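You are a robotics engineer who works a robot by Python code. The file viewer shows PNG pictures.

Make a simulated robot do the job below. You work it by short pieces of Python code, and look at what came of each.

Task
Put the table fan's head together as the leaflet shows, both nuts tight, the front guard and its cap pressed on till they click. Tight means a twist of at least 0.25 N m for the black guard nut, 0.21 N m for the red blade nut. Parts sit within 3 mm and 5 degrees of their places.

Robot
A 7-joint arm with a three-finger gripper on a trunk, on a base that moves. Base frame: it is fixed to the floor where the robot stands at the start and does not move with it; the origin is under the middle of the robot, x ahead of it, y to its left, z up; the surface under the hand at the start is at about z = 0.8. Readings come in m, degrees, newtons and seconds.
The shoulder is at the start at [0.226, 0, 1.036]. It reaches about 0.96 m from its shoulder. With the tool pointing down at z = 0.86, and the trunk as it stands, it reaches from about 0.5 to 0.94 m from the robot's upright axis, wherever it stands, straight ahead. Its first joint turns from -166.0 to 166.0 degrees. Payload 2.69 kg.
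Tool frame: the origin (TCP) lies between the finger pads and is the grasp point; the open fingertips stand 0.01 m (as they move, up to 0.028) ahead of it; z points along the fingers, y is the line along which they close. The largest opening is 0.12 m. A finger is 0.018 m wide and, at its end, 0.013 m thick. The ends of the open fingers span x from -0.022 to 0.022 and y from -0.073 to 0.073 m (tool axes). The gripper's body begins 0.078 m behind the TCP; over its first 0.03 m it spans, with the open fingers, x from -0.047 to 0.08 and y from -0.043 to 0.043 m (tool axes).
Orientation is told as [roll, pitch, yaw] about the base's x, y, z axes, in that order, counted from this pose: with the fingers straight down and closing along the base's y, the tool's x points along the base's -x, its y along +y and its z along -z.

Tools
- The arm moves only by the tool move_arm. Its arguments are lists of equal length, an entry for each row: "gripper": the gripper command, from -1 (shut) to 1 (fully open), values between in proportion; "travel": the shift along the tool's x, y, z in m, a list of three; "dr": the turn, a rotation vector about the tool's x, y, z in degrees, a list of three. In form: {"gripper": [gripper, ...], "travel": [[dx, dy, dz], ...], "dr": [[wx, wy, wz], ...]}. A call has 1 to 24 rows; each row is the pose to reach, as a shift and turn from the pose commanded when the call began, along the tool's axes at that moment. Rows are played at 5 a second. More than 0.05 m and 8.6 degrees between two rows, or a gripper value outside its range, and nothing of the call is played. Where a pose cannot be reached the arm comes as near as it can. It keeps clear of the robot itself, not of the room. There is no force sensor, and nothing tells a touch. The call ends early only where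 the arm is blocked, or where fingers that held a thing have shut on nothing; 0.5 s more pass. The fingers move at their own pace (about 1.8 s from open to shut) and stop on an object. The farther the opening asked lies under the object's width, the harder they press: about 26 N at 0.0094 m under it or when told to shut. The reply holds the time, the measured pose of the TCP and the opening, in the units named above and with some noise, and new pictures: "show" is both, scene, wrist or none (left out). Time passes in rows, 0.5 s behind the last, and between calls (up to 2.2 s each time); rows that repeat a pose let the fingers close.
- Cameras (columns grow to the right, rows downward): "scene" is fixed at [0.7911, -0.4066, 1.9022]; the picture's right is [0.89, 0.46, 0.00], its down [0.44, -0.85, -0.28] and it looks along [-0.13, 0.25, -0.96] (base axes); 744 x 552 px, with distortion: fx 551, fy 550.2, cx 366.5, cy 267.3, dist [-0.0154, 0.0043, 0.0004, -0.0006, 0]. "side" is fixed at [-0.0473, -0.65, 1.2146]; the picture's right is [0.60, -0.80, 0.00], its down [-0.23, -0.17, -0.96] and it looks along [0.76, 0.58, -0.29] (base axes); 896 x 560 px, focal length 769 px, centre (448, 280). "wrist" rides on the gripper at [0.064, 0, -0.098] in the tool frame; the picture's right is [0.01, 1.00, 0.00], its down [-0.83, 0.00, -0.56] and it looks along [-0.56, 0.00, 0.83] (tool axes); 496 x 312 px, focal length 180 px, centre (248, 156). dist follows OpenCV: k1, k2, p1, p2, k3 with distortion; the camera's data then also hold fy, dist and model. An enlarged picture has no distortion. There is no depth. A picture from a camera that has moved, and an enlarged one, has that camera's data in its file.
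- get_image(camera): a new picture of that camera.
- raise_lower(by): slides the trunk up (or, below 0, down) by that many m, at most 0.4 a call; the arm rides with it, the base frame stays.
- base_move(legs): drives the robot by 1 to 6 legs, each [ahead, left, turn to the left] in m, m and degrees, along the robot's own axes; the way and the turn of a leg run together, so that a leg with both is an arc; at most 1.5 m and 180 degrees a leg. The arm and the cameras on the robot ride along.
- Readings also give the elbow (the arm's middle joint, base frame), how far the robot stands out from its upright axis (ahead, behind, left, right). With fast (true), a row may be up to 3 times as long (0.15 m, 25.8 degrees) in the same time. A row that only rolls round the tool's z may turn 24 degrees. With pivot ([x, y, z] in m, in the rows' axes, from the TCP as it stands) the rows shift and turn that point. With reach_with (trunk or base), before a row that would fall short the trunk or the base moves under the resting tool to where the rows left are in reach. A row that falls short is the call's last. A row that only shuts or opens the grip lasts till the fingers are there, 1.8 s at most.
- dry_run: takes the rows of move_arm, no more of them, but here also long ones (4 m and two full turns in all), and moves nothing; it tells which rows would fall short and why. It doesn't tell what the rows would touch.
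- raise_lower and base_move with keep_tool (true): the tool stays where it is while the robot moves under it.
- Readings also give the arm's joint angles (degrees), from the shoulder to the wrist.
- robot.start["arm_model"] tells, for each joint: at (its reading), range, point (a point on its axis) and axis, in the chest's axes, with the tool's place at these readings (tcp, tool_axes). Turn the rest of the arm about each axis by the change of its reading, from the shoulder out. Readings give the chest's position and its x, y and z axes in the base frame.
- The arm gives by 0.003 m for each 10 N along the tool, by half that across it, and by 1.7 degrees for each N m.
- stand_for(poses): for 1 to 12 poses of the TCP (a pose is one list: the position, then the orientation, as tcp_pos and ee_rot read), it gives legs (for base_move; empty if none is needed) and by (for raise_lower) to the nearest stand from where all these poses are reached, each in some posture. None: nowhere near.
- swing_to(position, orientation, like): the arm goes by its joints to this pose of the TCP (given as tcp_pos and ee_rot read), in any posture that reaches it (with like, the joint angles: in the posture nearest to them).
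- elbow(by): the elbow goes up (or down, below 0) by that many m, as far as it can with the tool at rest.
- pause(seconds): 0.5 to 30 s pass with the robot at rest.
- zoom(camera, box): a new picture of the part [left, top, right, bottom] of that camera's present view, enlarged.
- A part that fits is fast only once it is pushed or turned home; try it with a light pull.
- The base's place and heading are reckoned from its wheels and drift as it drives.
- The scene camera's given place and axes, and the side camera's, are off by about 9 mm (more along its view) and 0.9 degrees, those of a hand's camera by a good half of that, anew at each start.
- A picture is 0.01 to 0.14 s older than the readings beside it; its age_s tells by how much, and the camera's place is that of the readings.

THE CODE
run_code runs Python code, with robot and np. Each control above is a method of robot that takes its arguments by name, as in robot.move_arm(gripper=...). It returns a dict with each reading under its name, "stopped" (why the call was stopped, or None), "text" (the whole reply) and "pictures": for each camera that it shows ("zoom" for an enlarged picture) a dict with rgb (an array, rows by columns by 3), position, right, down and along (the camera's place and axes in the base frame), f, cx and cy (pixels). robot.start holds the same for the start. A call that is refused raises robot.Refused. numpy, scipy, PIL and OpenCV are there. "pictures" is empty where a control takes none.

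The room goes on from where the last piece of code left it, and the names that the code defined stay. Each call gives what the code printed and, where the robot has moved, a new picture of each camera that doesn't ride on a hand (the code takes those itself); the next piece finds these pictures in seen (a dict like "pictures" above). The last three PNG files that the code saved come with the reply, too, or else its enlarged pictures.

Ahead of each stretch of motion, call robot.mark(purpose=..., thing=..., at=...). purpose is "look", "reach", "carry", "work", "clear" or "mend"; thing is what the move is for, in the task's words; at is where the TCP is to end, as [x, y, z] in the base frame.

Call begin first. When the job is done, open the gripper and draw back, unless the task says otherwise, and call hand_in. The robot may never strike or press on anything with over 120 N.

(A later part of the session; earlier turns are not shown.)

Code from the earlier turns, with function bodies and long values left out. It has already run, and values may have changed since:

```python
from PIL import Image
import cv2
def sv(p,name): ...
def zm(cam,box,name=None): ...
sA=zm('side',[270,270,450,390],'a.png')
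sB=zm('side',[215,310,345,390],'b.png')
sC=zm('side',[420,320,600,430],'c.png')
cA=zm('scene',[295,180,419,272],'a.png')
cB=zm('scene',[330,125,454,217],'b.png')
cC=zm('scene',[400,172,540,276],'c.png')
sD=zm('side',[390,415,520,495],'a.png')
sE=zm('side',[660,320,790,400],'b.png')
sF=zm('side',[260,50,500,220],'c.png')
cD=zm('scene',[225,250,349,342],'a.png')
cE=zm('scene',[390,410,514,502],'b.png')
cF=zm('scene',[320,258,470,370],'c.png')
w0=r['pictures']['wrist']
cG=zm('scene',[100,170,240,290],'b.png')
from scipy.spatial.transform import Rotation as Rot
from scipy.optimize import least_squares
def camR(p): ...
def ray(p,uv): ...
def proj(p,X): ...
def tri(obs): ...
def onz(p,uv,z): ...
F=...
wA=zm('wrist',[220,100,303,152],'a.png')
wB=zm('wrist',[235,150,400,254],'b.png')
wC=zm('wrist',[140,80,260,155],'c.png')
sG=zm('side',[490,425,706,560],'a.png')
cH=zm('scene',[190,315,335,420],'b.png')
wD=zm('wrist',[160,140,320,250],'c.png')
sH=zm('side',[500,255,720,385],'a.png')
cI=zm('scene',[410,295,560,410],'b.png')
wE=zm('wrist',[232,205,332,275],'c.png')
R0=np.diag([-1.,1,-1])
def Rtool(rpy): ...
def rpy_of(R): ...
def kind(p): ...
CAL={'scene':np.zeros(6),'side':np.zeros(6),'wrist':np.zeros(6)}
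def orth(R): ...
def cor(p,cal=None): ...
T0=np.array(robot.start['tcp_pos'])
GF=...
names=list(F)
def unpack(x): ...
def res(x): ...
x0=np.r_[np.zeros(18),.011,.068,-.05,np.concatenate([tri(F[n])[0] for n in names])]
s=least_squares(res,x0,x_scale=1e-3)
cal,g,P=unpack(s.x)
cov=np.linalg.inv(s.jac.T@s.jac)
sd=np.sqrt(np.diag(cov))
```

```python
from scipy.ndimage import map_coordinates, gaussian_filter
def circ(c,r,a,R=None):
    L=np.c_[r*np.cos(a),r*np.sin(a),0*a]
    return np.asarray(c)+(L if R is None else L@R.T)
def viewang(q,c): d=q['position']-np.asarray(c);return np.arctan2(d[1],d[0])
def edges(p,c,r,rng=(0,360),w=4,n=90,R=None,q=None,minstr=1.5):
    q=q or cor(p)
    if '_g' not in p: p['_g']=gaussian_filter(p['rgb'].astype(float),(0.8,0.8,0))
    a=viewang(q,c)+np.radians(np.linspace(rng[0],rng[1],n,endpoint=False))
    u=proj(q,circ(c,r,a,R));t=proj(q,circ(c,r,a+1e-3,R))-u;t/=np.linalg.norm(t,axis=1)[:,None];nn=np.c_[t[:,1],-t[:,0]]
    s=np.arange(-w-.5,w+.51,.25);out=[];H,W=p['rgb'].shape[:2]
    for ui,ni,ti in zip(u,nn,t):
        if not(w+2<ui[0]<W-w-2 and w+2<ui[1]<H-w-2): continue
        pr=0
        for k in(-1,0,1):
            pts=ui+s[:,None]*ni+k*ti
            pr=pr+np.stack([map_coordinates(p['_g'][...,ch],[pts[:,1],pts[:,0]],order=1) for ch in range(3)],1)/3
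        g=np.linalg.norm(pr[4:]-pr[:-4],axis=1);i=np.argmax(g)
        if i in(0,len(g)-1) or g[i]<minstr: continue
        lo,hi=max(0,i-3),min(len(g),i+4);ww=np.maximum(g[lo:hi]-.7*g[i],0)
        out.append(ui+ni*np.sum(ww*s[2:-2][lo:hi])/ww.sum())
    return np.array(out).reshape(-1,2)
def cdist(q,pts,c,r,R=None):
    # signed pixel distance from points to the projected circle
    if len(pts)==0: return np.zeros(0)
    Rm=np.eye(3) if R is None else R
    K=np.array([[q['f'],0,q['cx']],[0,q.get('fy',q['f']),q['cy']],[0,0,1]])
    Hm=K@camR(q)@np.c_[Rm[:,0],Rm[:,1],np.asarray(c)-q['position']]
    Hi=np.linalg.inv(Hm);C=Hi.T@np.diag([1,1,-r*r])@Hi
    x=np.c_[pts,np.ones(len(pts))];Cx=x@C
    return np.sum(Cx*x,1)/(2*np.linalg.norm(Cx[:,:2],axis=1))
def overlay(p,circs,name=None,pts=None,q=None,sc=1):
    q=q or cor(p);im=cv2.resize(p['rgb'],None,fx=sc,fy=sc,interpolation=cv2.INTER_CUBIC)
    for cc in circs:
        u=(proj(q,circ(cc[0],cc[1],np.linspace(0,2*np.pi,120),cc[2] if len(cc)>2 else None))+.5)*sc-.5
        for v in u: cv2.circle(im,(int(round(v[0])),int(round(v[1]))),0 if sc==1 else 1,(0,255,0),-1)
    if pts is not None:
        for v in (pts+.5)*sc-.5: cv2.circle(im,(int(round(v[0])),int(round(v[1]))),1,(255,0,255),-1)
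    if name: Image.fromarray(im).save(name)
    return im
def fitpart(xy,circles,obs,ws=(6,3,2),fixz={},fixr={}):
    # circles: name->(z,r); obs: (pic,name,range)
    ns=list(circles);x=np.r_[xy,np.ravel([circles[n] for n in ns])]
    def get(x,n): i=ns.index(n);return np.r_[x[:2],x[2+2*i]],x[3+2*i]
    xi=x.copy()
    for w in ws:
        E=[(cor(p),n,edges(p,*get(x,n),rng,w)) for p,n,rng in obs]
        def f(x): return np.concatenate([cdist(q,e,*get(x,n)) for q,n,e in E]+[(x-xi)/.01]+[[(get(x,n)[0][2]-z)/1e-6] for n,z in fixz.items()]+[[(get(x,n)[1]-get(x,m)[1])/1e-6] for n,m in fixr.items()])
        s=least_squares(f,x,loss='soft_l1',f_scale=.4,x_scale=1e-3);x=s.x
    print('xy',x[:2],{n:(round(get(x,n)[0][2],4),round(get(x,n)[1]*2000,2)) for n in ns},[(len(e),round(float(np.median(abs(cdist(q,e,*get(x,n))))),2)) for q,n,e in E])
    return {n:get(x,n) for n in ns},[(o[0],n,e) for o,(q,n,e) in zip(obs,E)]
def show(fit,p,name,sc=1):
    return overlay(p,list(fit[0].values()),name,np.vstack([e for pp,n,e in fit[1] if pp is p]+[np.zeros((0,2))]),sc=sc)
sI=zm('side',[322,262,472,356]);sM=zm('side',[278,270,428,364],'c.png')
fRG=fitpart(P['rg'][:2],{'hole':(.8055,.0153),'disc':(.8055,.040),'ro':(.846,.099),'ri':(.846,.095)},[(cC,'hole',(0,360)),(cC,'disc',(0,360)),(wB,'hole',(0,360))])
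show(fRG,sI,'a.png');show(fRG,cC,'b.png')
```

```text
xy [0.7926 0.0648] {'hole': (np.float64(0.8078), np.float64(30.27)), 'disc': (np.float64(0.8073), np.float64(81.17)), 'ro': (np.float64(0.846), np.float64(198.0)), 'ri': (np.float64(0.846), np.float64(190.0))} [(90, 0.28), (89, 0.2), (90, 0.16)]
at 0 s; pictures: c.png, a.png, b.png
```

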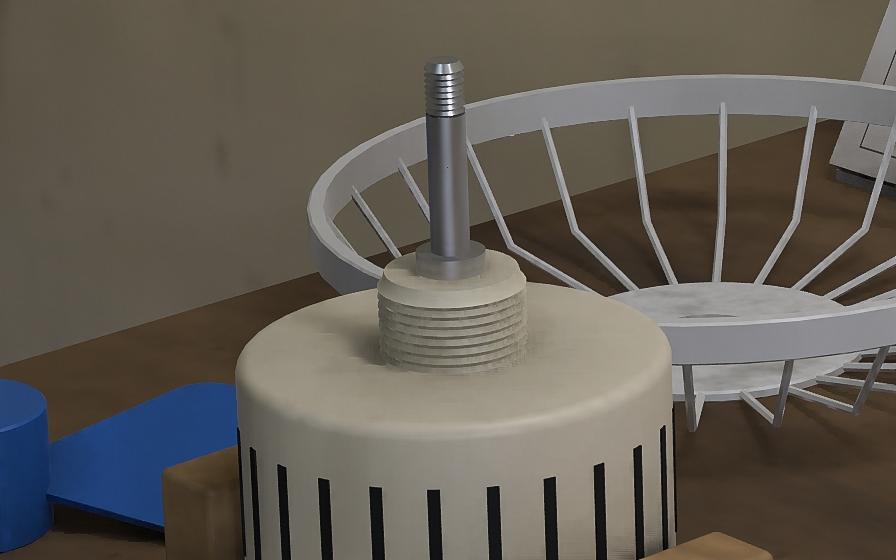

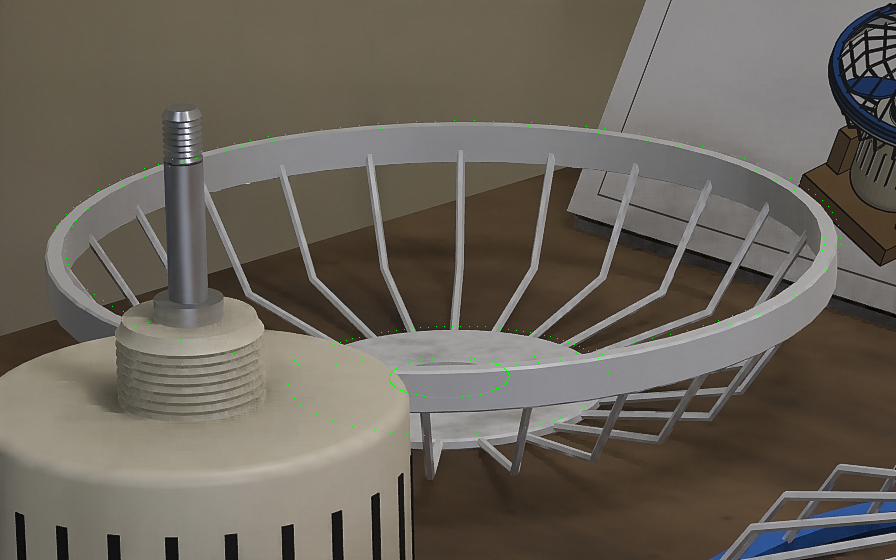

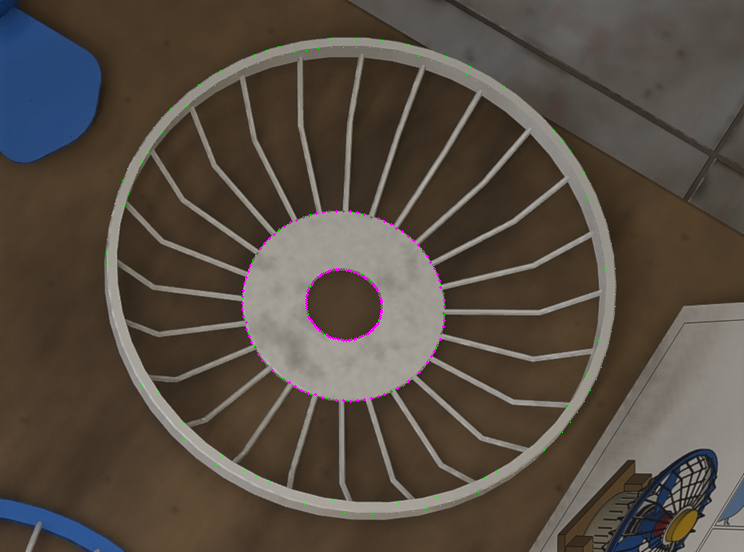

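```python
def unwrap(p,xy,r,z0,z1,half=70,ppm=40,q=None):
    q=q or cor(p);a0=viewang(q,np.r_[xy,z0])
    zs=np.linspace(z1,z0,int((z1-z0)*1000*ppm));an=a0+np.radians(np.linspace(-half,half,420))
    A,Z=np.meshgrid(an,zs);X=np.c_[xy[0]+r*np.cos(A.ravel()),xy[1]+r*np.sin(A.ravel()),Z.ravel()]
    u=proj(q,X).reshape(A.shape+(2,)).astype(np.float32)
    return cv2.remap(p['rgb'],u[...,0],u[...,1],cv2.INTER_CUBIC)
def avgzoom(cam,box,n=4):
    zs=[zm(cam,box) for i in range(n)];z=dict(zs[0]);z['rgb']=np.mean([a['rgb'].astype(float) for a in zs],0).round().astype(np.uint8);return z
sM=avgzoom('side',[278,270,428,364])
a=unwrap(sM,P['shaft'][:2],.0038,.932,.947);b=unwrap(sM,P['shaft'][:2],.0147,.887,.902)
n=min(len(a),len(b))
Image.fromarray(np.hstack([a[:n],b[:n]])).save('a.png')
Image.fromarray(np.hstack([cv2.resize(sM['rgb'][45:135,410:480],None,fx=6,fy=6,interpolation=cv2.INTER_CUBIC),cv2.resize(sM['rgb'][215:395,360:540],None,fx=3,fy=3,interpolation=cv2.INTER_CUBIC)])).save('b.png')
fRG=fitpart(P['rg'][:2],{'hole':(.8055,.0153),'disc':(.8055,.0405),'ro':(.846,.099),'rob':(.836,.099),'rib':(.836,.096)},[(cC,'hole',(-80,80)),(cC,'disc',(100,260)),(wB,'hole',(-80,80)),(cC,'ro',(100,260)),(cC,'rob',(-80,30)),(cC,'rib',(100,260)),(sI,'ro',(170,270)),(sI,'rib',(130,230)),(sI,'rob',(0,80)),(sI,'disc',(140,220))],fixr={'ro':'rob'})
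show(fRG,sI,'c.png')
```

```text
xy [0.7926 0.0655] {'hole': (np.float64(0.808), np.float64(31.28)), 'disc': (np.float64(0.8062), np.float64(81.03)), 'ro': (np.float64(0.8454), np.float64(197.69)), 'rob': (np.float64(0.8353), np.float64(197.69)), 'rib': (np.float64(0.8353), np.float64(190.12))} [(90, 0.32), (90, 0.13), (90, 0.13), (90, 0.13), (90, 0.21), (86, 0.16), (89, 0.48), (83, 0.35), (77, 0.84), (85, 0.12)]
at 0 s; pictures: a.png, b.png, c.png
```

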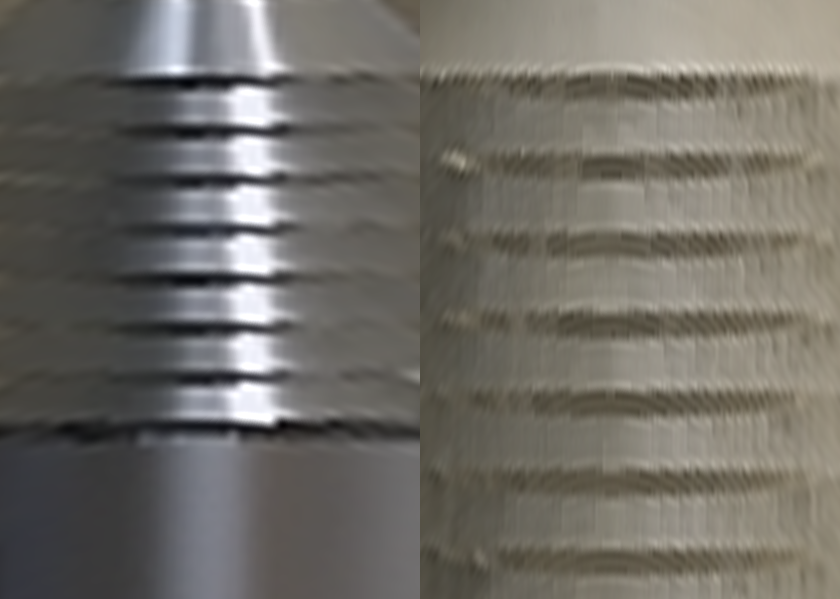

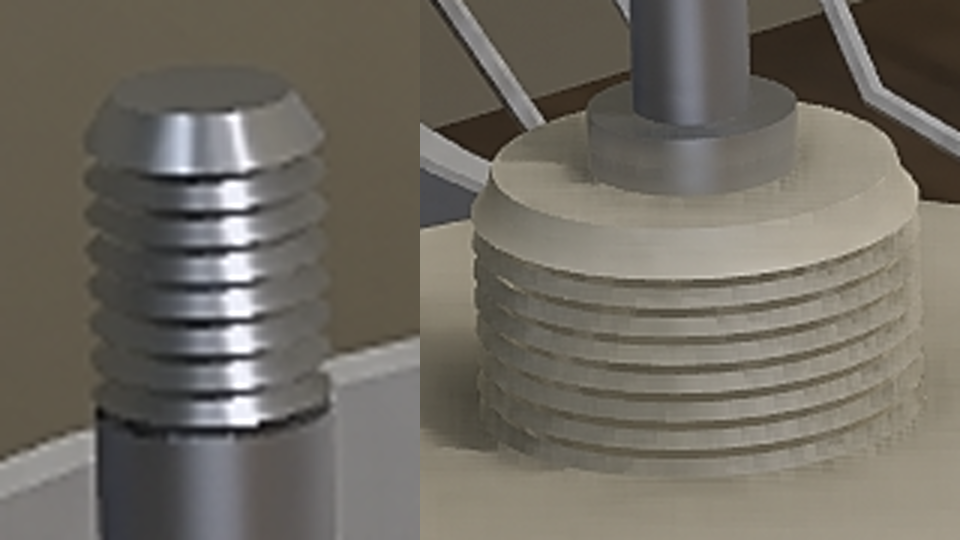

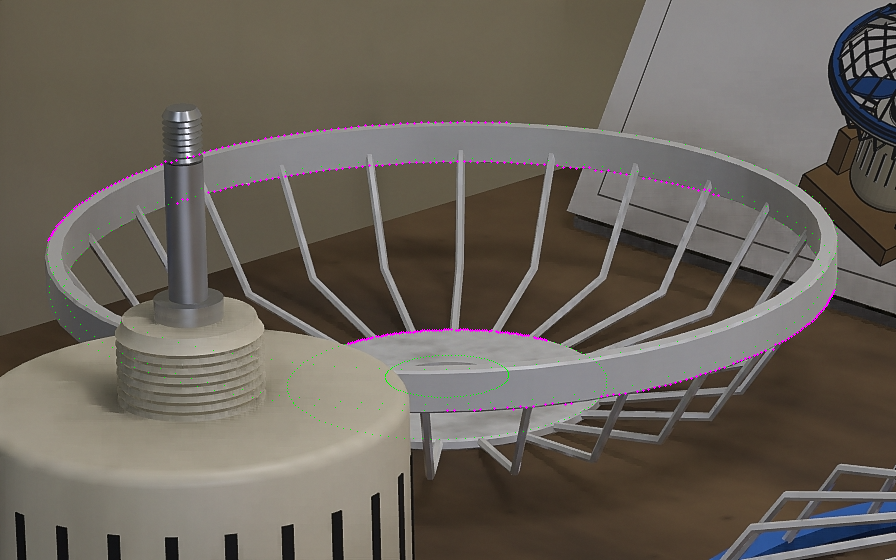

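```python
fM=fitpart(P['shaft'][:2],{'tip':(.946,.0029),'collar':(.9074,.007),'bt':(.9034,.0135),'motor':(.882,.0435)},[(sM,'tip',(110,250)),(sM,'collar',(-120,120)),(cA,'collar',(-120,120)),(sM,'bt',(-140,140)),(cA,'bt',(-80,80)),(cA,'motor',(100,260))],ws=(4,3,2))
show(fM,sM,'a.png')
fB=fitpart(P['blade'][:2],{'hole':(.8318,.0043),'hub':(.8312,.0195),'hb':(.8035,.0195)},[(sB,'hole',(0,360)),(cB,'hole',(0,360)),(sB,'hub',(100,260)),(cB,'hub',(160,260)),(sB,'hb',(5,70))],fixr={'hub':'hb'})
show(fB,sB,'b.png')
fF=fitpart(P['boss'][:2],{'bt':(.857,.0125),'bb':(.8455,.014),'disc':(.8455,.027),'ro':(.813,.102),'rb':(.804,.102),'ri':(.813,.094)},[(sC,'bt',(110,250)),(cF,'bt',(-70,70)),(sC,'bb',(-70,70)),(cF,'disc',(100,260)),(sC,'disc',(-60,60)),(cF,'ro',(100,260)),(cF,'ri',(-80,80)),(sC,'ri',(-70,70)),(sC,'rb',(-70,70))],fixr={'ro':'rb'})
show(fF,sC,'c.png')
fK=fitpart(P['black'][:2],{'hole':(.8166,.0155),'o':(.8156,.027),'b':(.805,.027)},[(sE,'hole',(0,360)),(cE,'hole',(-80,80)),(cE,'o',(100,260)),(sE,'o',(110,250)),(sE,'b',(-70,70))],fixr={'o':'b'})
fY=fitpart(P['yel'][:2],{'t':(.8165,.0195),'m':(.813,.0208),'b':(.803,.0208)},[(sD,'t',(130,230)),(sD,'m',(-70,70)),(wA,'m',(-70,70)),(cD,'m',(-70,70)),(sD,'b',(-80,80)),(cD,'b',(-70,70)),(wA,'b',(-70,70))])
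fR=fitpart(P['red'][:2],{'t':(.8174,.0135),'b':(.803,.0148)},[(sD,'t',(110,250)),(wA,'t',(140,220)),(sD,'b',(-80,80)),(cD,'b',(-70,70)),(wA,'b',(-70,70))])
```

```text
xy [ 0.5885 -0.0434] {'tip': (np.float64(0.9446), np.float64(10.39)), 'collar': (np.float64(0.9072), np.float64(13.94)), 'bt': (np.float64(0.9032), np.float64(26.87)), 'motor': (np.float64(0.8836), np.float64(86.94))} [(48, 0.49), (78, 0.1), (87, 0.16), (89, 0.17), (77, 0.18), (90, 0.16)]
xy [0.5998 0.123 ] {'hole': (np.float64(0.8319), np.float64(8.51)), 'hub': (np.float64(0.8319), np.float64(36.72)), 'hb': (np.float64(0.8022), np.float64(36.72))} [(90, 0.15), (90, 0.18), (90, 0.21), (90, 0.26), (90, 0.36)]
xy [ 0.7367 -0.1695] {'bt': (np.float64(0.8567), np.float64(28.09)), 'bb': (np.float64(0.8453), np.float64(27.53)), 'disc': (np.float64(0.8453), np.float64(53.43)), 'ro': (np.float64(0.8118), np.float64(204.95)), 'rb': (np.float64(0.8024), np.float64(204.95)), 'ri': (np.float64(0.8142), np.float64(190.48))} [(82, 0.44), (85, 0.2), (86, 0.07), (90, 0.11), (90, 0.11), (90, 0.3), (87, 0.42), (17, 1.14), (90, 0.31)]
xy [ 0.9532 -0.3748] {'hole': (np.float64(0.8166), np.float64(31.0)), 'o': (np.float64(0.8168), np.float64(51.32)), 'b': (np.float64(0.8036), np.float64(51.32))} [(90, 0.19), (90, 0.25), (87, 0.22), (90, 0.16), (90, 0.07)]
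numpy/_core/fromnumeric.py:3860: RuntimeWarning: Mean of empty slice.
  return _methods._mean(a, axis=axis, dtype=dtype,
numpy/_core/_methods.py:144: RuntimeWarning: invalid value encountered in scalar divide
  ret = ret.dtype.type(ret / rcount)
xy [ 0.5227 -0.2629] {'t': (np.float64(0.8165), np.float64(39.0)), 'm': (np.float64(0.8128), np.float64(43.17)), 'b': (np.float64(0.8016), np.float64(38.23))} [(0, nan), (90, 0.13), (88, 0.73), (86, 0.47), (19, 0.81), (77, 0.84), (49, 0.57)]
xy [ 0.5271 -0.1988] {'t': (np.float64(0.8164), np.float64(29.49)), 'b': (np.float64(0.8023), np.float64(30.13))} [(62, 0.54), (90, 0.14), (40, 0.48), (74, 0.99), (84, 0.44)]
at 0 s; pictures: a.png, b.png, c.png
```

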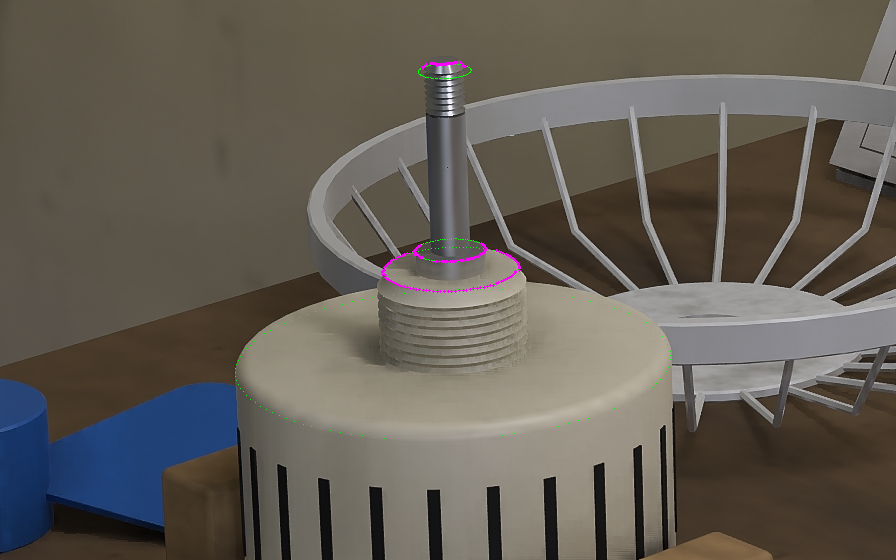

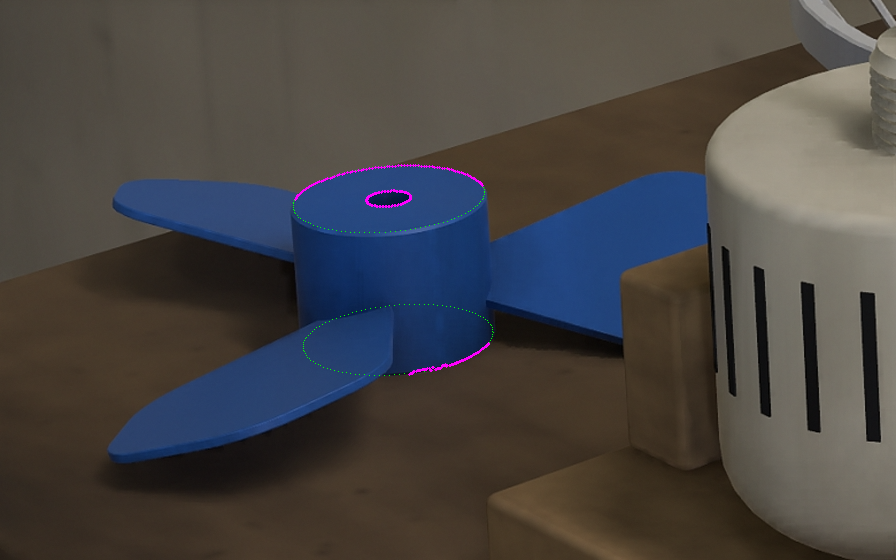

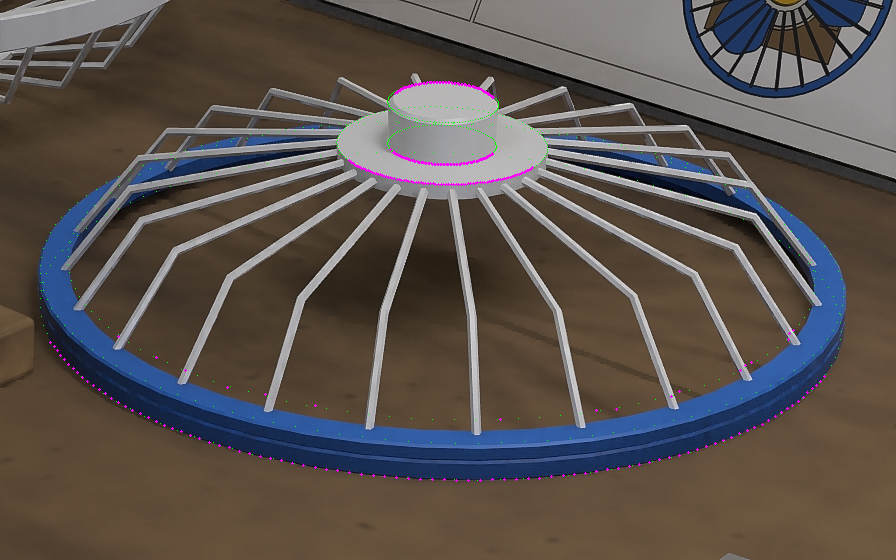

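```python
for p in (w0,wA,wB,wC,wD,wE): print(p['position'],p['right'],p['along'])
def spokephase(p,c,r,R=None,q=None):
    q=q or cor(p);a=np.radians(np.arange(0,360,.1));u=proj(q,circ(c,r,a,R))
    v=map_coordinates(p['rgb'][...,2].astype(float),[u[:,1],u[:,0]],order=1)
    z=np.sum((v-v.mean())*np.exp(1j*24*a));return np.degrees(np.angle(z))/24
print('rear spokes',[spokephase(cC,np.r_[0.7926,0.0655,z],r) for z,r in((.807,.05),(.81,.06),(.812,.07))])
print('front spokes',[spokephase(cF,np.r_[0.7367,-0.1695,z],r) for z,r in((.84,.04),(.838,.05),(.836,.06))])
cs=[onz(cor(cA),uv,.817) for uv in((127,355),(333,75),(606,244),(403,531))];print(cs)
for i in range(4): d=cs[(i+1)%4]-cs[i];print(np.degrees(np.arctan2(d[1],d[0])),np.linalg.norm(d))
# rectify the leaflet's view from above
sL=avgzoom('side',[505,268,655,362])
e2=P['l2']-P['l1'];e2/=np.linalg.norm(e2);e1=np.cross(e2,[0,0,1]);e1/=np.linalg.norm(e1);print(e1,e2)
gx,gy=np.meshgrid(np.linspace(-.045,.045,700),np.linspace(.045,-.045,700))
X=P['lc']+gx.reshape(-1,1)*e1+gy.reshape(-1,1)*e2;u=proj(cor(sL),X).reshape(700,700,2).astype(np.float32)
top=cv2.remap(sL['rgb'],u[...,0],u[...,1],cv2.INTER_CUBIC);Image.fromarray(np.clip(top*1.5,0,255).astype(np.uint8)).save('a.png')
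CMD={'p':T0.copy(),'R':Rtool([0,0,0]),'g':0.12}
def rows_of(poses):
    Rc,pc=CMD['R'],CMD['p']
    return dict(gripper=[float(np.clip(g/0.06-1,-1,1)) for p,R,g in poses],travel=[(Rc.T@(np.asarray(p)-pc)).tolist() for p,R,g in poses],dr=[Rot.from_matrix(Rc.T@R).as_rotvec(degrees=True).tolist() for p,R,g in poses])
def dry(L):
    r=robot.dry_run(**rows_of([(np.array(p[:3]),Rtool([0,0,p[3]]),.06) for p in L]));print(r['text']);return r
r=dry([(.793,-.033,.93,0),(.793,-.033,.86,0),(.75,-.05,1.04,0),(.588,-.141,1.04,0),(.588,-.141,.94,0),(.953,-.375,.83,0)])
print(robot.stand_for(poses=[[.953,-.375,.83,0,0,-8],[.953,-.375,.95,0,0,-8],[.588,-.043,.92,0,0,0],[.588,-.043,1.0,0,0,0]])['text'])
print(robot.stand_for(poses=[[.953,-.375,.83,0,0,-8],[.588,-.043,.92,0,0,0],[.588,-.043,1.0,0,0,0],[.6,.123,.84,0,0,0],[.527,-.199,.83,0,0,0],[.523,-.263,.83,0,0,0]])['text'])
```

```text
[ 0.3402 -0.2609  1.205 ] [-0.006   1.     -0.0009] [ 0.5556  0.0026 -0.8315]
[ 0.3402 -0.2609  1.205 ] [-0.006   1.     -0.0009] [ 0.5556  0.0026 -0.8315]
[ 0.3402 -0.2609  1.205 ] [-0.006   1.     -0.0009] [ 0.5556  0.0026 -0.8315]
[ 0.3402 -0.2609  1.205 ] [-0.006   1.     -0.0009] [ 0.5556  0.0026 -0.8315]
[ 0.3402 -0.2609  1.205 ] [-0.006   1.     -0.0009] [ 0.5556  0.0026 -0.8315]
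[ 0.3402 -0.2609  1.205 ] [-0.006   1.     -0.0009] [ 0.5556  0.0026 -0.8315]
rear spokes [np.float64(-7.104474054591448), np.float64(-7.124114016308479), np.float64(-7.127697448256561)]
front spokes [np.float64(-7.118179307854411), np.float64(-7.144905426727816), np.float64(-7.149148140811582)]
[array([ 0.5242, -0.1005,  0.817 ]), array([0.5394, 0.0268, 0.817 ]), array([0.6553, 0.0128, 0.817 ]), array([ 0.6394, -0.1139,  0.817 ])]
83.18629733089794 0.1281762367791453
-6.86245060644889 0.1167517341524772
-97.13401454347057 0.12774718025818166
173.35008959334812 0.11603799955297417
[-0.121  -0.9927  0.    ] [ 0.4907 -0.0598  0.8693]
would fall short: row 6 (row 6: the arm is stretched; short by 0.099 m and 0.0 degrees; no clear posture reaches the last pose from here; it does with the base 0.2 m ahead and 0.0 to the left; with reach_with the robot looks for a place from which the rows are in reach)
legs: [[0.225, -0.225, 0.0]]
by: -0.1
legs: [[0.15, -0.225, 0.0]]
by: -0.2
at 0 s; pictures: scene, side, a.png
```

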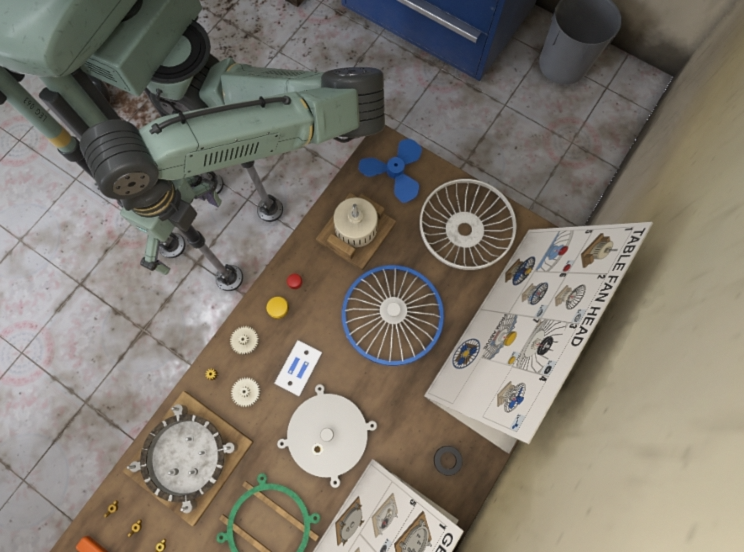

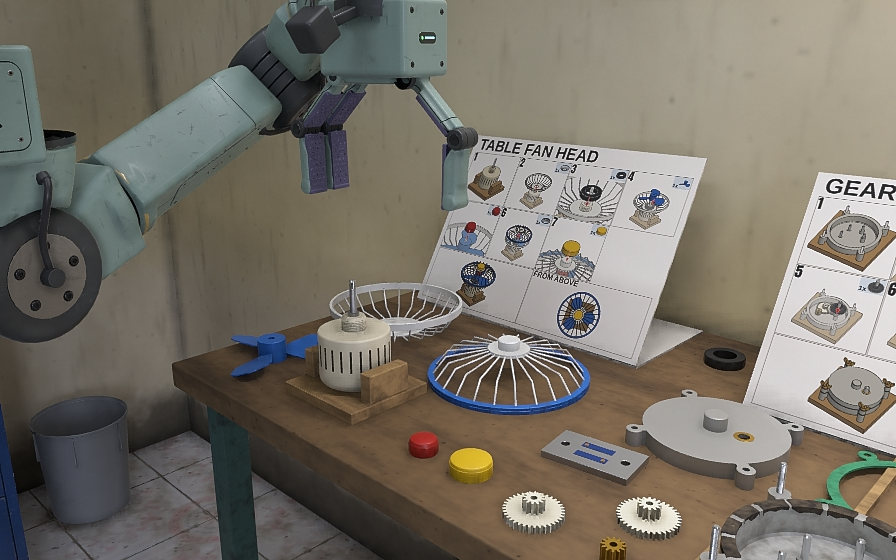

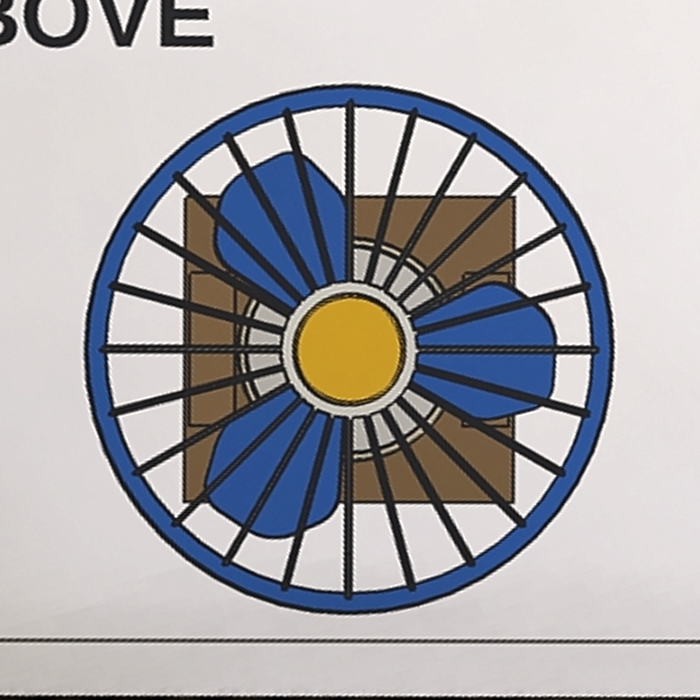

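```python
from scipy.spatial.transform import Slerp
LOG=[]
def play(poses,show=None,quiet=False):
    r=None
    for i in range(0,len(poses),24):
        ch=poses[i:i+24];kw=rows_of(ch)
        if show and i+24>=len(poses): kw['show']=show
        r=robot.move_arm(**kw)
        CMD['p'],CMD['R'],CMD['g']=np.array(ch[-1][0],float),ch[-1][1],ch[-1][2]
        e=np.array(r['tcp_pos'])-CMD['p'];er=Rot.from_matrix(Rtool(r['ee_rot'])@CMD['R'].T).as_rotvec(degrees=True)
        LOG.append(dict(r=r,p=CMD['p'].copy(),R=CMD['R'].copy(),g=CMD['g'],e=e,er=er))
        if not quiet or r['stopped']: print('t',r['time_s'],'tcp',r['tcp_pos'],r['ee_rot'],'w',r['grip_width'],'err mm',np.round(e*1000,1),'deg',np.round(er,2),'q',r['joint angles'],'stopped',r['stopped'])
        if r['stopped']: print(r['text']);raise RuntimeError('stopped')
    return r
def rounded(pts,rad):
    pts=[np.array(p,float) for p in pts];out=[pts[0]]
    for i in range(1,len(pts)-1):
        a,b,c=pts[i-1],pts[i],pts[i+1];la,lc=np.linalg.norm(a-b),np.linalg.norm(c-b)
        ra=min(rad,la*(.8 if i==1 else .5));rc=min(rad,lc*(.8 if i==len(pts)-2 else .5))
        A=b+(a-b)/la*ra;C=b+(c-b)/lc*rc
        out+=[(1-t)**2*A+2*t*(1-t)*b+t*t*C for t in np.linspace(0,1,20)]
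    out.append(pts[-1]);return np.array(out)
def ease(n,fr=.25):
    t=(np.arange(n)+.5)/n;v=np.minimum(1,np.minimum(t,1-t)/fr);return np.cumsum(v)/v.sum()
def path(wps,R=None,g=None,v=.04,rad=.08,start=None,gwin=(0,1),rwin=(0,1),nmin=2):
    p0,Ra,g0=start or (CMD['p'],CMD['R'],CMD['g'])
    R=Ra if R is None else R;g=g0 if g is None else g
    C=rounded([p0]+list(wps),rad);S=np.r_[0,np.cumsum(np.linalg.norm(np.diff(C,axis=0),axis=1))]
    rv=Rot.from_matrix(R@Ra.T).as_rotvec()
    n=int(max(nmin,np.ceil(S[-1]/v/.75),np.ceil(np.degrees(np.linalg.norm(rv))/(rwin[1]-rwin[0])/8.2/.75)))
    out=[]
    for s in ease(n):
        p=np.array([np.interp(s*S[-1],S,C[:,k]) for k in range(3)])
        sr=np.clip((s-rwin[0])/(rwin[1]-rwin[0]),0,1);sg=np.clip((s-gwin[0])/(gwin[1]-gwin[0]),0,1)
        out.append((p,Rot.from_rotvec(rv*sr).as_matrix()@Ra,g0+(g-g0)*sg))
    return out
BASEPIC={k:robot.start['pictures'][k] for k in('scene','side')}
def zat(cam,X,size,name=None,base=None,n=1):
    b=base or (BASEPIC[cam] if cam!='wrist' else robot.get_image(camera='wrist')['pictures']['wrist'])
    H,W=b['rgb'].shape[:2];u=proj(cor(b),X)[0];w=W/size/2;h=H/size/2
    u=np.clip(u,[w,h],[W-w,H-h]);box=[u[0]-w,u[1]-h,u[0]+w,u[1]+h]
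    z=avgzoom(cam,box,n);z['log']=len(LOG)-1
    if name: sv(z,name)
    return z
YW=-7.1
def dirv(a): return np.array([np.cos(np.radians(a)),np.sin(np.radians(a)),0])
G1=np.r_[0.795,0.068,0.861]+.0967*dirv(YW-90)
robot.mark(purpose='reach',thing='rear guard',at=G1.tolist())
ps=path([[G1[0],G1[1],1.04],[G1[0],G1[1],.905]],Rtool([0,0,YW]),.035,v=.042,rad=.16,gwin=(0,.7));print(len(ps))
r=play(ps,show='wrist');print(r['text'])
w1=r['pictures']['wrist'];w1['log']=len(LOG)-1;Image.fromarray(w1['rgb']).resize((992,624),Image.LANCZOS).save('a.png')
s1=zat('side',CMD['p']+[0,0,-.01],5,'b.png')
```

```text
18
t 4.0 tcp [0.781, -0.0272, 0.9046] [-0.1, 0.1, -7.0] w 0.0352 err mm [-2.   0.8 -0.4] deg [-0.09  0.11  0.1 ] q [-41.8, 97.8, 82.7, 88.1, -97.7, -97.6, -40.3] stopped None
time_s: 4.0
tcp_pos: [0.781, -0.0272, 0.9046]
ee_rot: [-0.1, 0.1, -7.0]
grip_width: 0.0352
joint angles: [-41.8, 97.8, 82.7, 88.1, -97.7, -97.6, -40.3]
elbow: [0.5145, 0.2091, 1.0907]
joints allow a turn about the tool's z of: [210.0, -140.0]
trunk travel left (down, up): [-0.613, 0.0]
robot x, y, heading: [0.0017, 0.0003, 0.0]
stands out: [0.833, 0.306, 0.306, 0.306]
chest position: [0.1265, 0.0002, 1.0372]
chest axes: [[1.0, 0.0, 0.0], [0.0, 1.0, 0.0], [0.0, 0.0, 1.0]]
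at 4 s; pictures: scene, side, a.png, b.png
```

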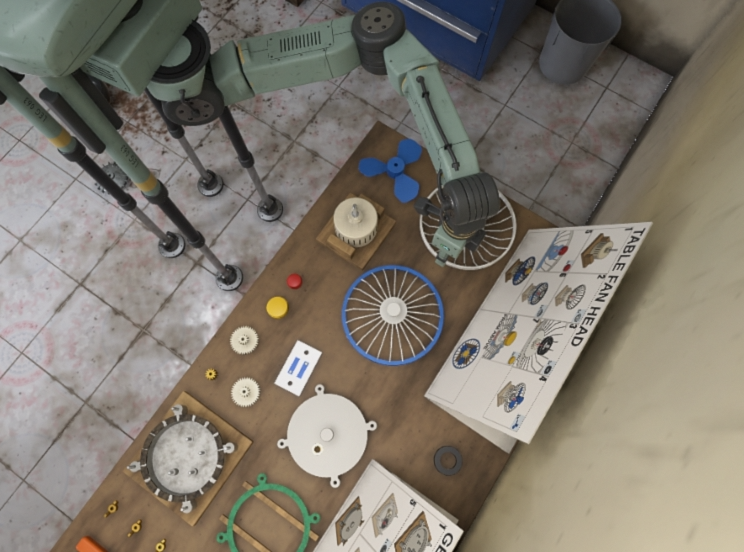

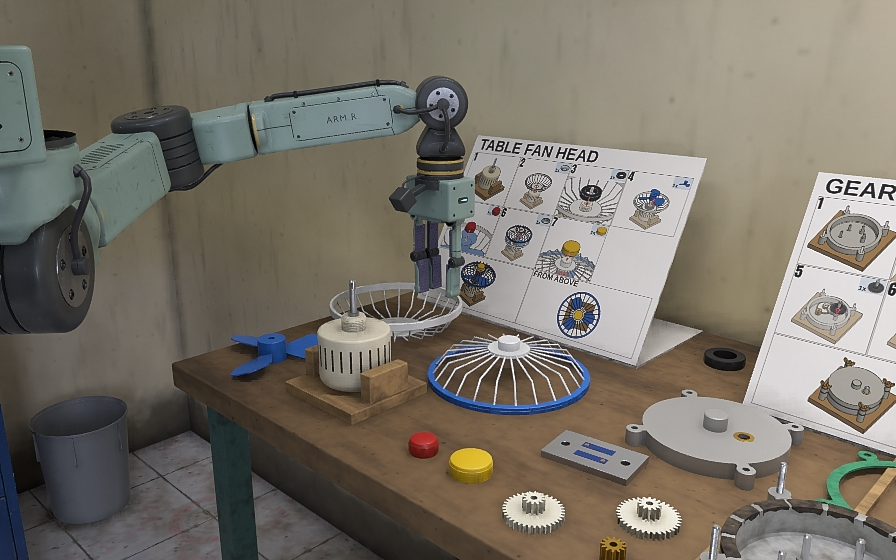

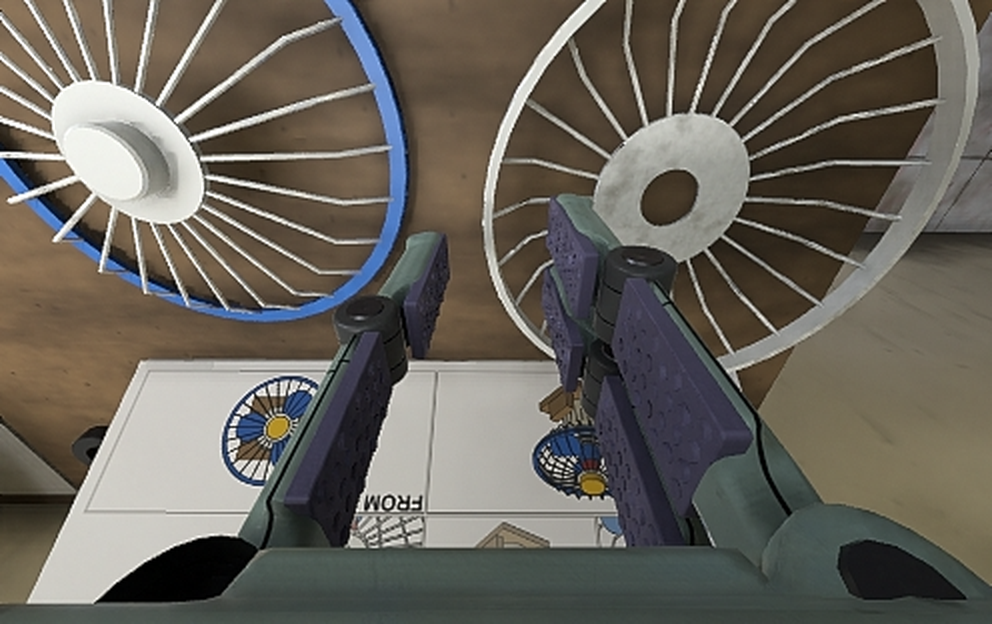

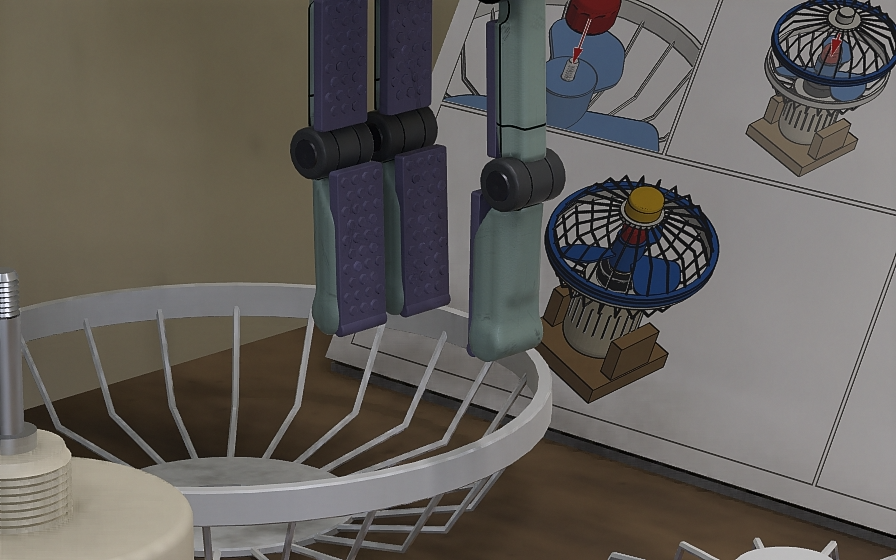

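```python
w1a=zm('wrist',[30,170,190,270],None);w1b=zm('wrist',[190,85,320,167],None);w1c=zm('wrist',[160,105,350,205])
w1d=zm('wrist',[0,0,250,165]);w1e=zm('wrist',[230,0,496,190])
for p in(w1a,w1b,w1c,w1d,w1e): p['log']=0
def big(p,name,sc=2): Image.fromarray(cv2.resize(p['rgb'],None,fx=sc,fy=sc,interpolation=cv2.INTER_CUBIC)).save(name)
big(w1a,'a.png');big(w1c,'b.png')
c1=zat('scene',CMD['p']+[0,0,.05],6,'c.png')
print(w1['position'],w1a['position'],w1['along'],w1a['along'])
for p,rr in((w0,robot.start),(w1,LOG[0]['r'])):
    Rt=Rtool(rr['ee_rot']);print(Rt.T@(p['position']-rr['tcp_pos']),(camR(p)@Rt))
```

```text
[ 0.7177 -0.0198  1.0046] [ 0.7177 -0.0198  1.0046] [ 0.5502 -0.0641 -0.8326] [ 0.5502 -0.0641 -0.8326]
[ 0.0657 -0.0002 -0.0997] [[ 0.006   1.      0.0009]
 [-0.8315  0.0054 -0.5556]
 [-0.5556  0.0026  0.8315]]
[ 0.0639 -0.0005 -0.0999] [[ 0.006   1.     -0.0018]
 [-0.8315  0.0039 -0.5555]
 [-0.5554  0.0049  0.8316]]
at 4 s; pictures: a.png, b.png, c.png
```

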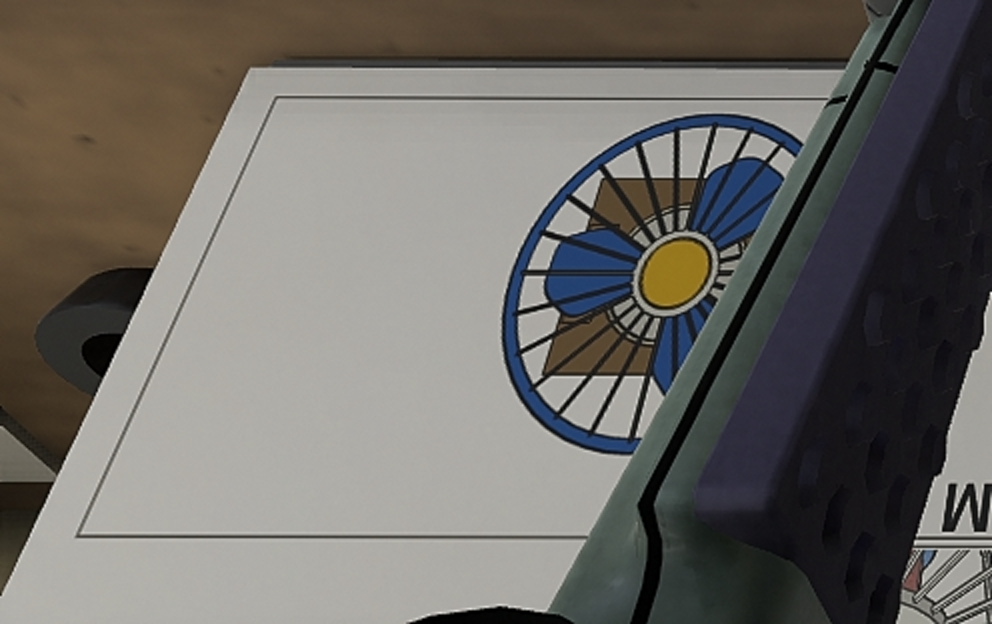

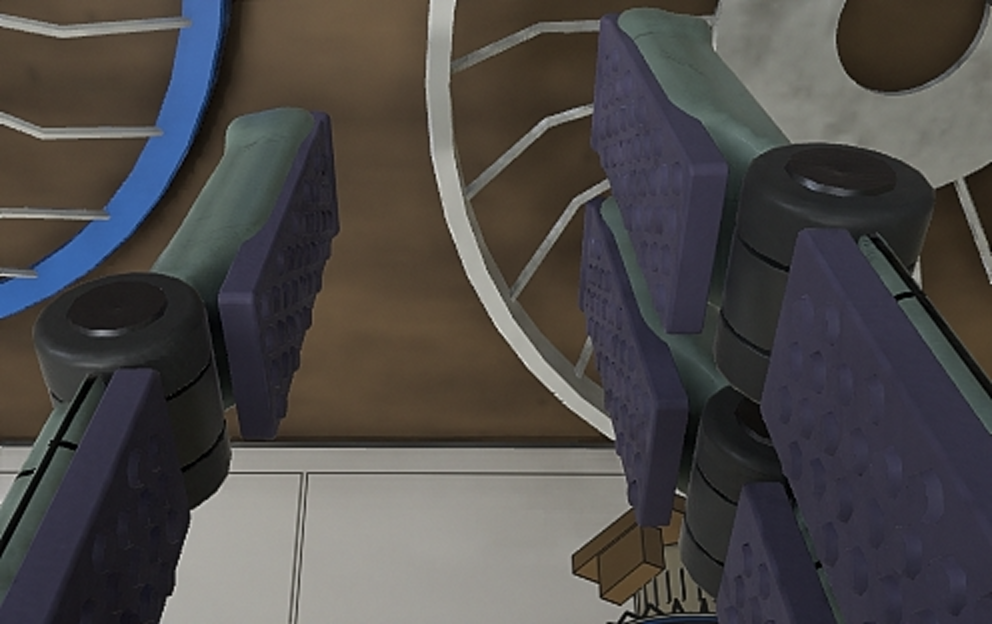

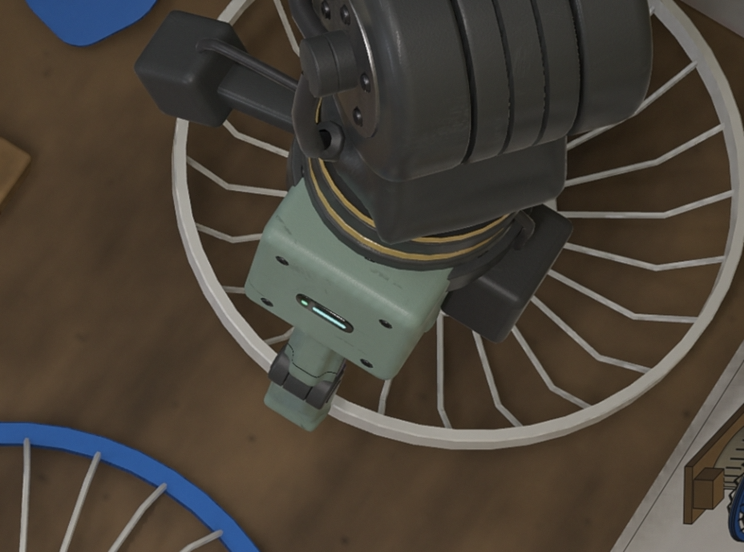

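```python
import warnings;warnings.filterwarnings('ignore')
MOUNT=np.array([.064,0,-.098]);MR=orth(camR(w0))@orth(np.array(robot.start['arm_model']['tool_axes']).T)
def toolpose(p):
    Rt=orth(camR(p)).T@MR;return np.array(p['position'])-Rt@MOUNT,Rt
dp=toolpose(w0)[0]-T0;CMD['p']=CMD['p']+dp;print(dp,toolpose(w1)[0]-CMD['p'],rpy_of(toolpose(w1)[1]))
for p in(w0,wA,wB,wC,wD,wE,sF,cG): p['log']=-1
STOP={-1:toolpose(w0),0:toolpose(w1)}
h=lambda u,v,sc=2:((u+.5)/sc-.5,(v+.5)/sc-.5)
F['lc'].append((w1a,h(676,272)));F['l1'].append((w1a,h(276,97)));F['l2'].append((w1a,h(77,536)))
F.pop('rg');F.pop('boss');F.pop('collar');F.pop('black');F.pop('blade');F.pop('red');F.pop('yel')
PAR={'scene':CAL['scene'].copy(),'side':CAL['side'].copy(),'wrist':CAL['wrist'].copy(),'gx':np.array([.0105,.009]),'g120':np.array([.0725,-.0407]),'g35':np.array([.03,-.022,.018,.028])}
for n in F: PAR['P'+n]=P[n].copy()
def kn(k,s,sx=1): return lambda D:(sx*(D['gx'][0]+(.013 if s>0 else 0)),s*D[k][0],D[k][1])
def pd(k,s): return lambda D:(D['gx'][1]+(.013 if s>0 else 0),s*D[k][2],D[k][3])
GF=[(sF,(690,297),kn('g120',-1),2),(sF,(172,259),kn('g120',1),2),(cG,(296,447),kn('g120',-1,-1),3),(cG,(572,83),kn('g120',1,-1),3),
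(w0,h(113,357),kn('g120',-1),1.5),(w0,h(918,300),kn('g120',1),1.5),
(sF,(219,474),lambda D:(.022,.06,.01),3),(sF,(348,450),lambda D:(-.022,.06,.01),3),
(w1c,h(117,304),kn('g35',-1),1),(w1c,h(841,165),kn('g35',1),1),(s1,(497,187),kn('g35',-1),1.5),(s1,(305,155),kn('g35',1),1.5),
(w1c,h(601,18),pd('g35',1),1.5),(s1,(341,335),pd('g35',1),2),(w1c,h(328,113),pd('g35',-1),1.5),(s1,(469,353),pd('g35',-1),2)]
CO=[]  # (pic, part, circle, range)
def addpart(name,fit,keep):
    PAR[name]=list(fit[0].values())[0][0][:2].copy()
    for n in keep: PAR[name+'.'+n]=np.array([fit[0][n][0][2],fit[0][n][1]])
    for p,n,e in fit[1]:
        if n in keep and len(e)>30: CO.append((p,name,n,e[::3]))
addpart('RG',fRG,['hole','disc','ro','rib']);addpart('M',fM,['collar','bt']);addpart('B',fB,['hole']);addpart('FG',fF,['bb','disc']);addpart('K',fK,['hole'])
def getc(D,part,n): return np.r_[D[part],D[part+'.'+n][0]],D[part+'.'+n][1]
EPOCH={}  # log index -> epoch name
def epochT(D,ep):
    if ep is None: return np.eye(3),np.zeros(3)
    e=D[ep];Rz=Rot.from_rotvec([0,0,e[2]]).as_matrix();c=np.array([.6,-.1,0]);return Rz,c-Rz@c+np.r_[e[:2],0]
def cor(p,cal=None):
    D=cal or PAR;k=p.get('_k') or p.setdefault('_k',kind(p));c=D[k]
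    if '_R' not in p: p['_R']=orth(camR(p))
    R=p['_R'];pos=np.array(p['position'],float)
    if k=='wrist':
        c=c+D.get('n%s'%p.get('log'),0)
        Rz,t=epochT(D,EPOCH.get(p.get('log')));pos=Rz@pos+t;R=R@Rz.T
    q={kk:p[kk] for kk in('f','cx','cy','fy','dist') if kk in p};q['position']=pos+R.T@c[:3]
    q['cx']=q['cx']+D.get('pp',[0])[0];q['cy']=q['cy']+D.get('pp',[0])[0]
    q['right'],q['down'],q['along']=Rot.from_rotvec(c[3:6]).as_matrix()@R
    return q
EXTRA=[]
def BA(verbose=True):
    for k in STOP: PAR.setdefault('n%s'%k,np.zeros(6))
    ks=list(PAR);sz=np.cumsum([0]+[len(PAR[k]) for k in ks])
    un=lambda x:{k:x[sz[i]:sz[i+1]] for i,k in enumerate(ks)}
    def f(x,parts=False):
        D=un(x);r={};cache={}
        def C(p):
            if id(p) not in cache: cache[id(p)]=cor(p,D)
            return cache[id(p)]
        r['prior']=np.concatenate([np.r_[D[k][:3]/(np.array([.006,.006,.01])*s),D[k][3:]/np.radians(.6*s)] for k,s in(('scene',1),('side',1),('wrist',.55))])
        r['noise']=np.concatenate([D['n%s'%k]/np.r_[[2e-4]*3,[6e-4]*3] for k in STOP])
        r['pts']=np.concatenate([(proj(C(p),D['P'+n])[0]-uv)/.8 for n in F for p,uv in F[n]])
        g=[]
        for p,uv,fn,s in GF:
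            t,Rt=STOP[p['log']];Rz,tt=epochT(D,EPOCH.get(p['log']));g.append((proj(C(p),Rz@(t+Rt@np.array(fn(D)))+tt)[0]-uv)/s)
        r['grip']=np.concatenate(g)
        r['con']=np.r_[(D['Pg1'][2]-D['Pg2'][2])/2e-4,(D['Pph1'][2]-D['Pph2'][2])/2e-4,(D['Pshaft'][:2]-D['M'])/1e-4,[e(D) for e in EXTRA]]
        for i,(p,part,n,e) in enumerate(CO): r['c%d %s %s %s'%(i,kind(p),part,n)]=cdist(C(p),e,*getc(D,part,n))/1.0
        return r if parts else np.concatenate(list(r.values()))
    s=least_squares(f,np.concatenate([PAR[k] for k in ks]),x_scale=1e-3,loss='soft_l1',f_scale=2,max_nfev=25)
    PAR.update({k:v.copy() for k,v in un(s.x).items()});SD=un(np.sqrt(np.diag(np.linalg.pinv(s.jac.T@s.jac))))
    if verbose:
        print({k:round(float(np.sqrt(np.mean(v**2))),2) for k,v in f(s.x,True).items()})
        for k in ks:
            if k[0]!='P' or k=='Pshaft': print(k,np.round(PAR[k]*1000,2),np.round(SD[k]*1000,2))
    return f(s.x,True)
F['tmp1']=[(cC,(344,304)),(w1,h(669,197))];PAR['Ptmp1']=P['rg'].copy();F['tmp2']=[(sC,(442,101)),(cF,(365,251)),(w1,h(104,163))];PAR['Ptmp2']=P['boss'].copy()
BA(False)
for k in('tmp1','tmp2'): F.pop(k);PAR.pop('P'+k)
def addobs(p,part,n,rng,w=4):
    e=edges(p,*getc(PAR,part,n),rng,w,n=40);CO.append((p,part,n,e));return e
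ea=np.vstack([addobs(w1e,'RG','hole',(-80,80)),addobs(w1e,'RG','disc',(200,360)),addobs(w1e,'RG','ro',(130,250)),addobs(w1e,'RG','rib',(130,250)),addobs(w1e,'RG','ro',(0,60))])
eb=np.vstack([addobs(w1d,'FG','disc',(80,280)),addobs(w1d,'FG','bb',(-70,70))])
rr=BA();print(np.round(rr['grip'],1))
overlay(w1e,[getc(PAR,'RG',n) for n in('hole','disc','ro','rib')],'a.png',ea,sc=2);overlay(w1d,[getc(PAR,'FG',n) for n in('bb','disc')],'b.png',eb,sc=2)
```

```text
[-0.0017 -0.0002  0.0017] [-0.0003  0.0007 -0.0002] [ 0.0448  0.1063 -6.964 ]
{'prior': 0.93, 'noise': 0.45, 'pts': 0.36, 'grip': 0.6, 'con': 0.21, 'c0 scene RG hole': 0.11, 'c1 scene RG disc': 0.32, 'c2 wrist RG hole': 0.1, 'c3 scene RG ro': 0.17, 'c4 scene RG rib': 0.2, 'c5 side RG ro': 0.31, 'c6 side RG rib': 0.57, 'c7 side RG disc': 0.19, 'c8 side M collar': 0.22, 'c9 scene M collar': 0.49, 'c10 side M bt': 0.45, 'c11 scene M bt': 0.27, 'c12 side B hole': 0.09, 'c13 scene B hole': 0.08, 'c14 side FG bb': 0.17, 'c15 scene FG disc': 0.19, 'c16 side FG disc': 0.14, 'c17 side K hole': 0.11, 'c18 scene K hole': 0.14, 'c19 wrist RG hole': 0.1, 'c20 wrist RG disc': 0.37, 'c21 wrist RG ro': 0.13, 'c22 wrist RG rib': 0.76, 'c23 wrist RG ro': 0.28, 'c24 wrist FG disc': 0.63, 'c25 wrist FG bb': 1.13}
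scene [  6.23  -5.6   -7.2   -6.    -0.2  -10.89] [1.88 1.38 1.01 1.29 1.73 0.86]
side [ 6.12  4.8   0.95  3.76 -8.34 -1.05] [0.65 0.82 0.84 0.97 0.68 0.99]
wrist [ 0.14  5.4   8.94 -7.48  4.63 -7.51] [0.25 0.54 0.63 1.04 0.95 1.09]
gx [9.73 7.79] [0.45 0.55]
g120 [ 72.79 -40.96] [0.37 0.61]
g35 [ 30.92 -22.74  18.17  28.03] [0.17 0.73 0.27 0.83]
Pshaft [587.78 -43.81 945.76] [0.41 0.26 0.64]
RG [793.38  64.9 ] [0.52 0.2 ]
RG.hole [804.11  15.37] [0.92 0.13]
RG.disc [803.71  40.8 ] [0.8 0.1]
RG.ro [843.14  99.61] [0.82 0.14]
RG.rib [832.95  95.81] [0.83 0.15]
M [587.76 -43.81] [0.4  0.24]
M.collar [906.67   6.99] [0.61 0.05]
M.bt [902.7   13.49] [0.61 0.05]
B [599.68 123.77] [0.49 0.29]
B.hole [830.56   4.28] [0.71 0.05]
FG [ 736.05 -171.54] [0.44 0.25]
FG.bb [844.06  14.19] [0.67 0.16]
FG.disc [843.94  26.89] [0.66 0.07]
K [ 952.87 -379.28] [0.6 0.4]
K.hole [814.19  15.54] [0.8  0.06]
n-1 [ 0.16  0.03 -0.01  0.14 -0.39  0.02] [0.2  0.19 0.19 0.56 0.58 0.53]
n0 [-0.16 -0.01  0.02 -0.21  0.44 -0.09] [0.2  0.19 0.19 0.57 0.59 0.53]
[ 0.2 -0.1  0.   0.5  0.8 -1.7  0.1 -0.5  0.7  0.3  1.2 -0.8  1.   0.1 -0.3 -0.2 -0.4 -0.6 -0.4  0.6  0.2 -0.   0.1 -0.2  0.7 -0.5  1.1  0.2 -0.1
  0.4 -0.5 -0.1]
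at 4 s; pictures: a.png, b.png
```

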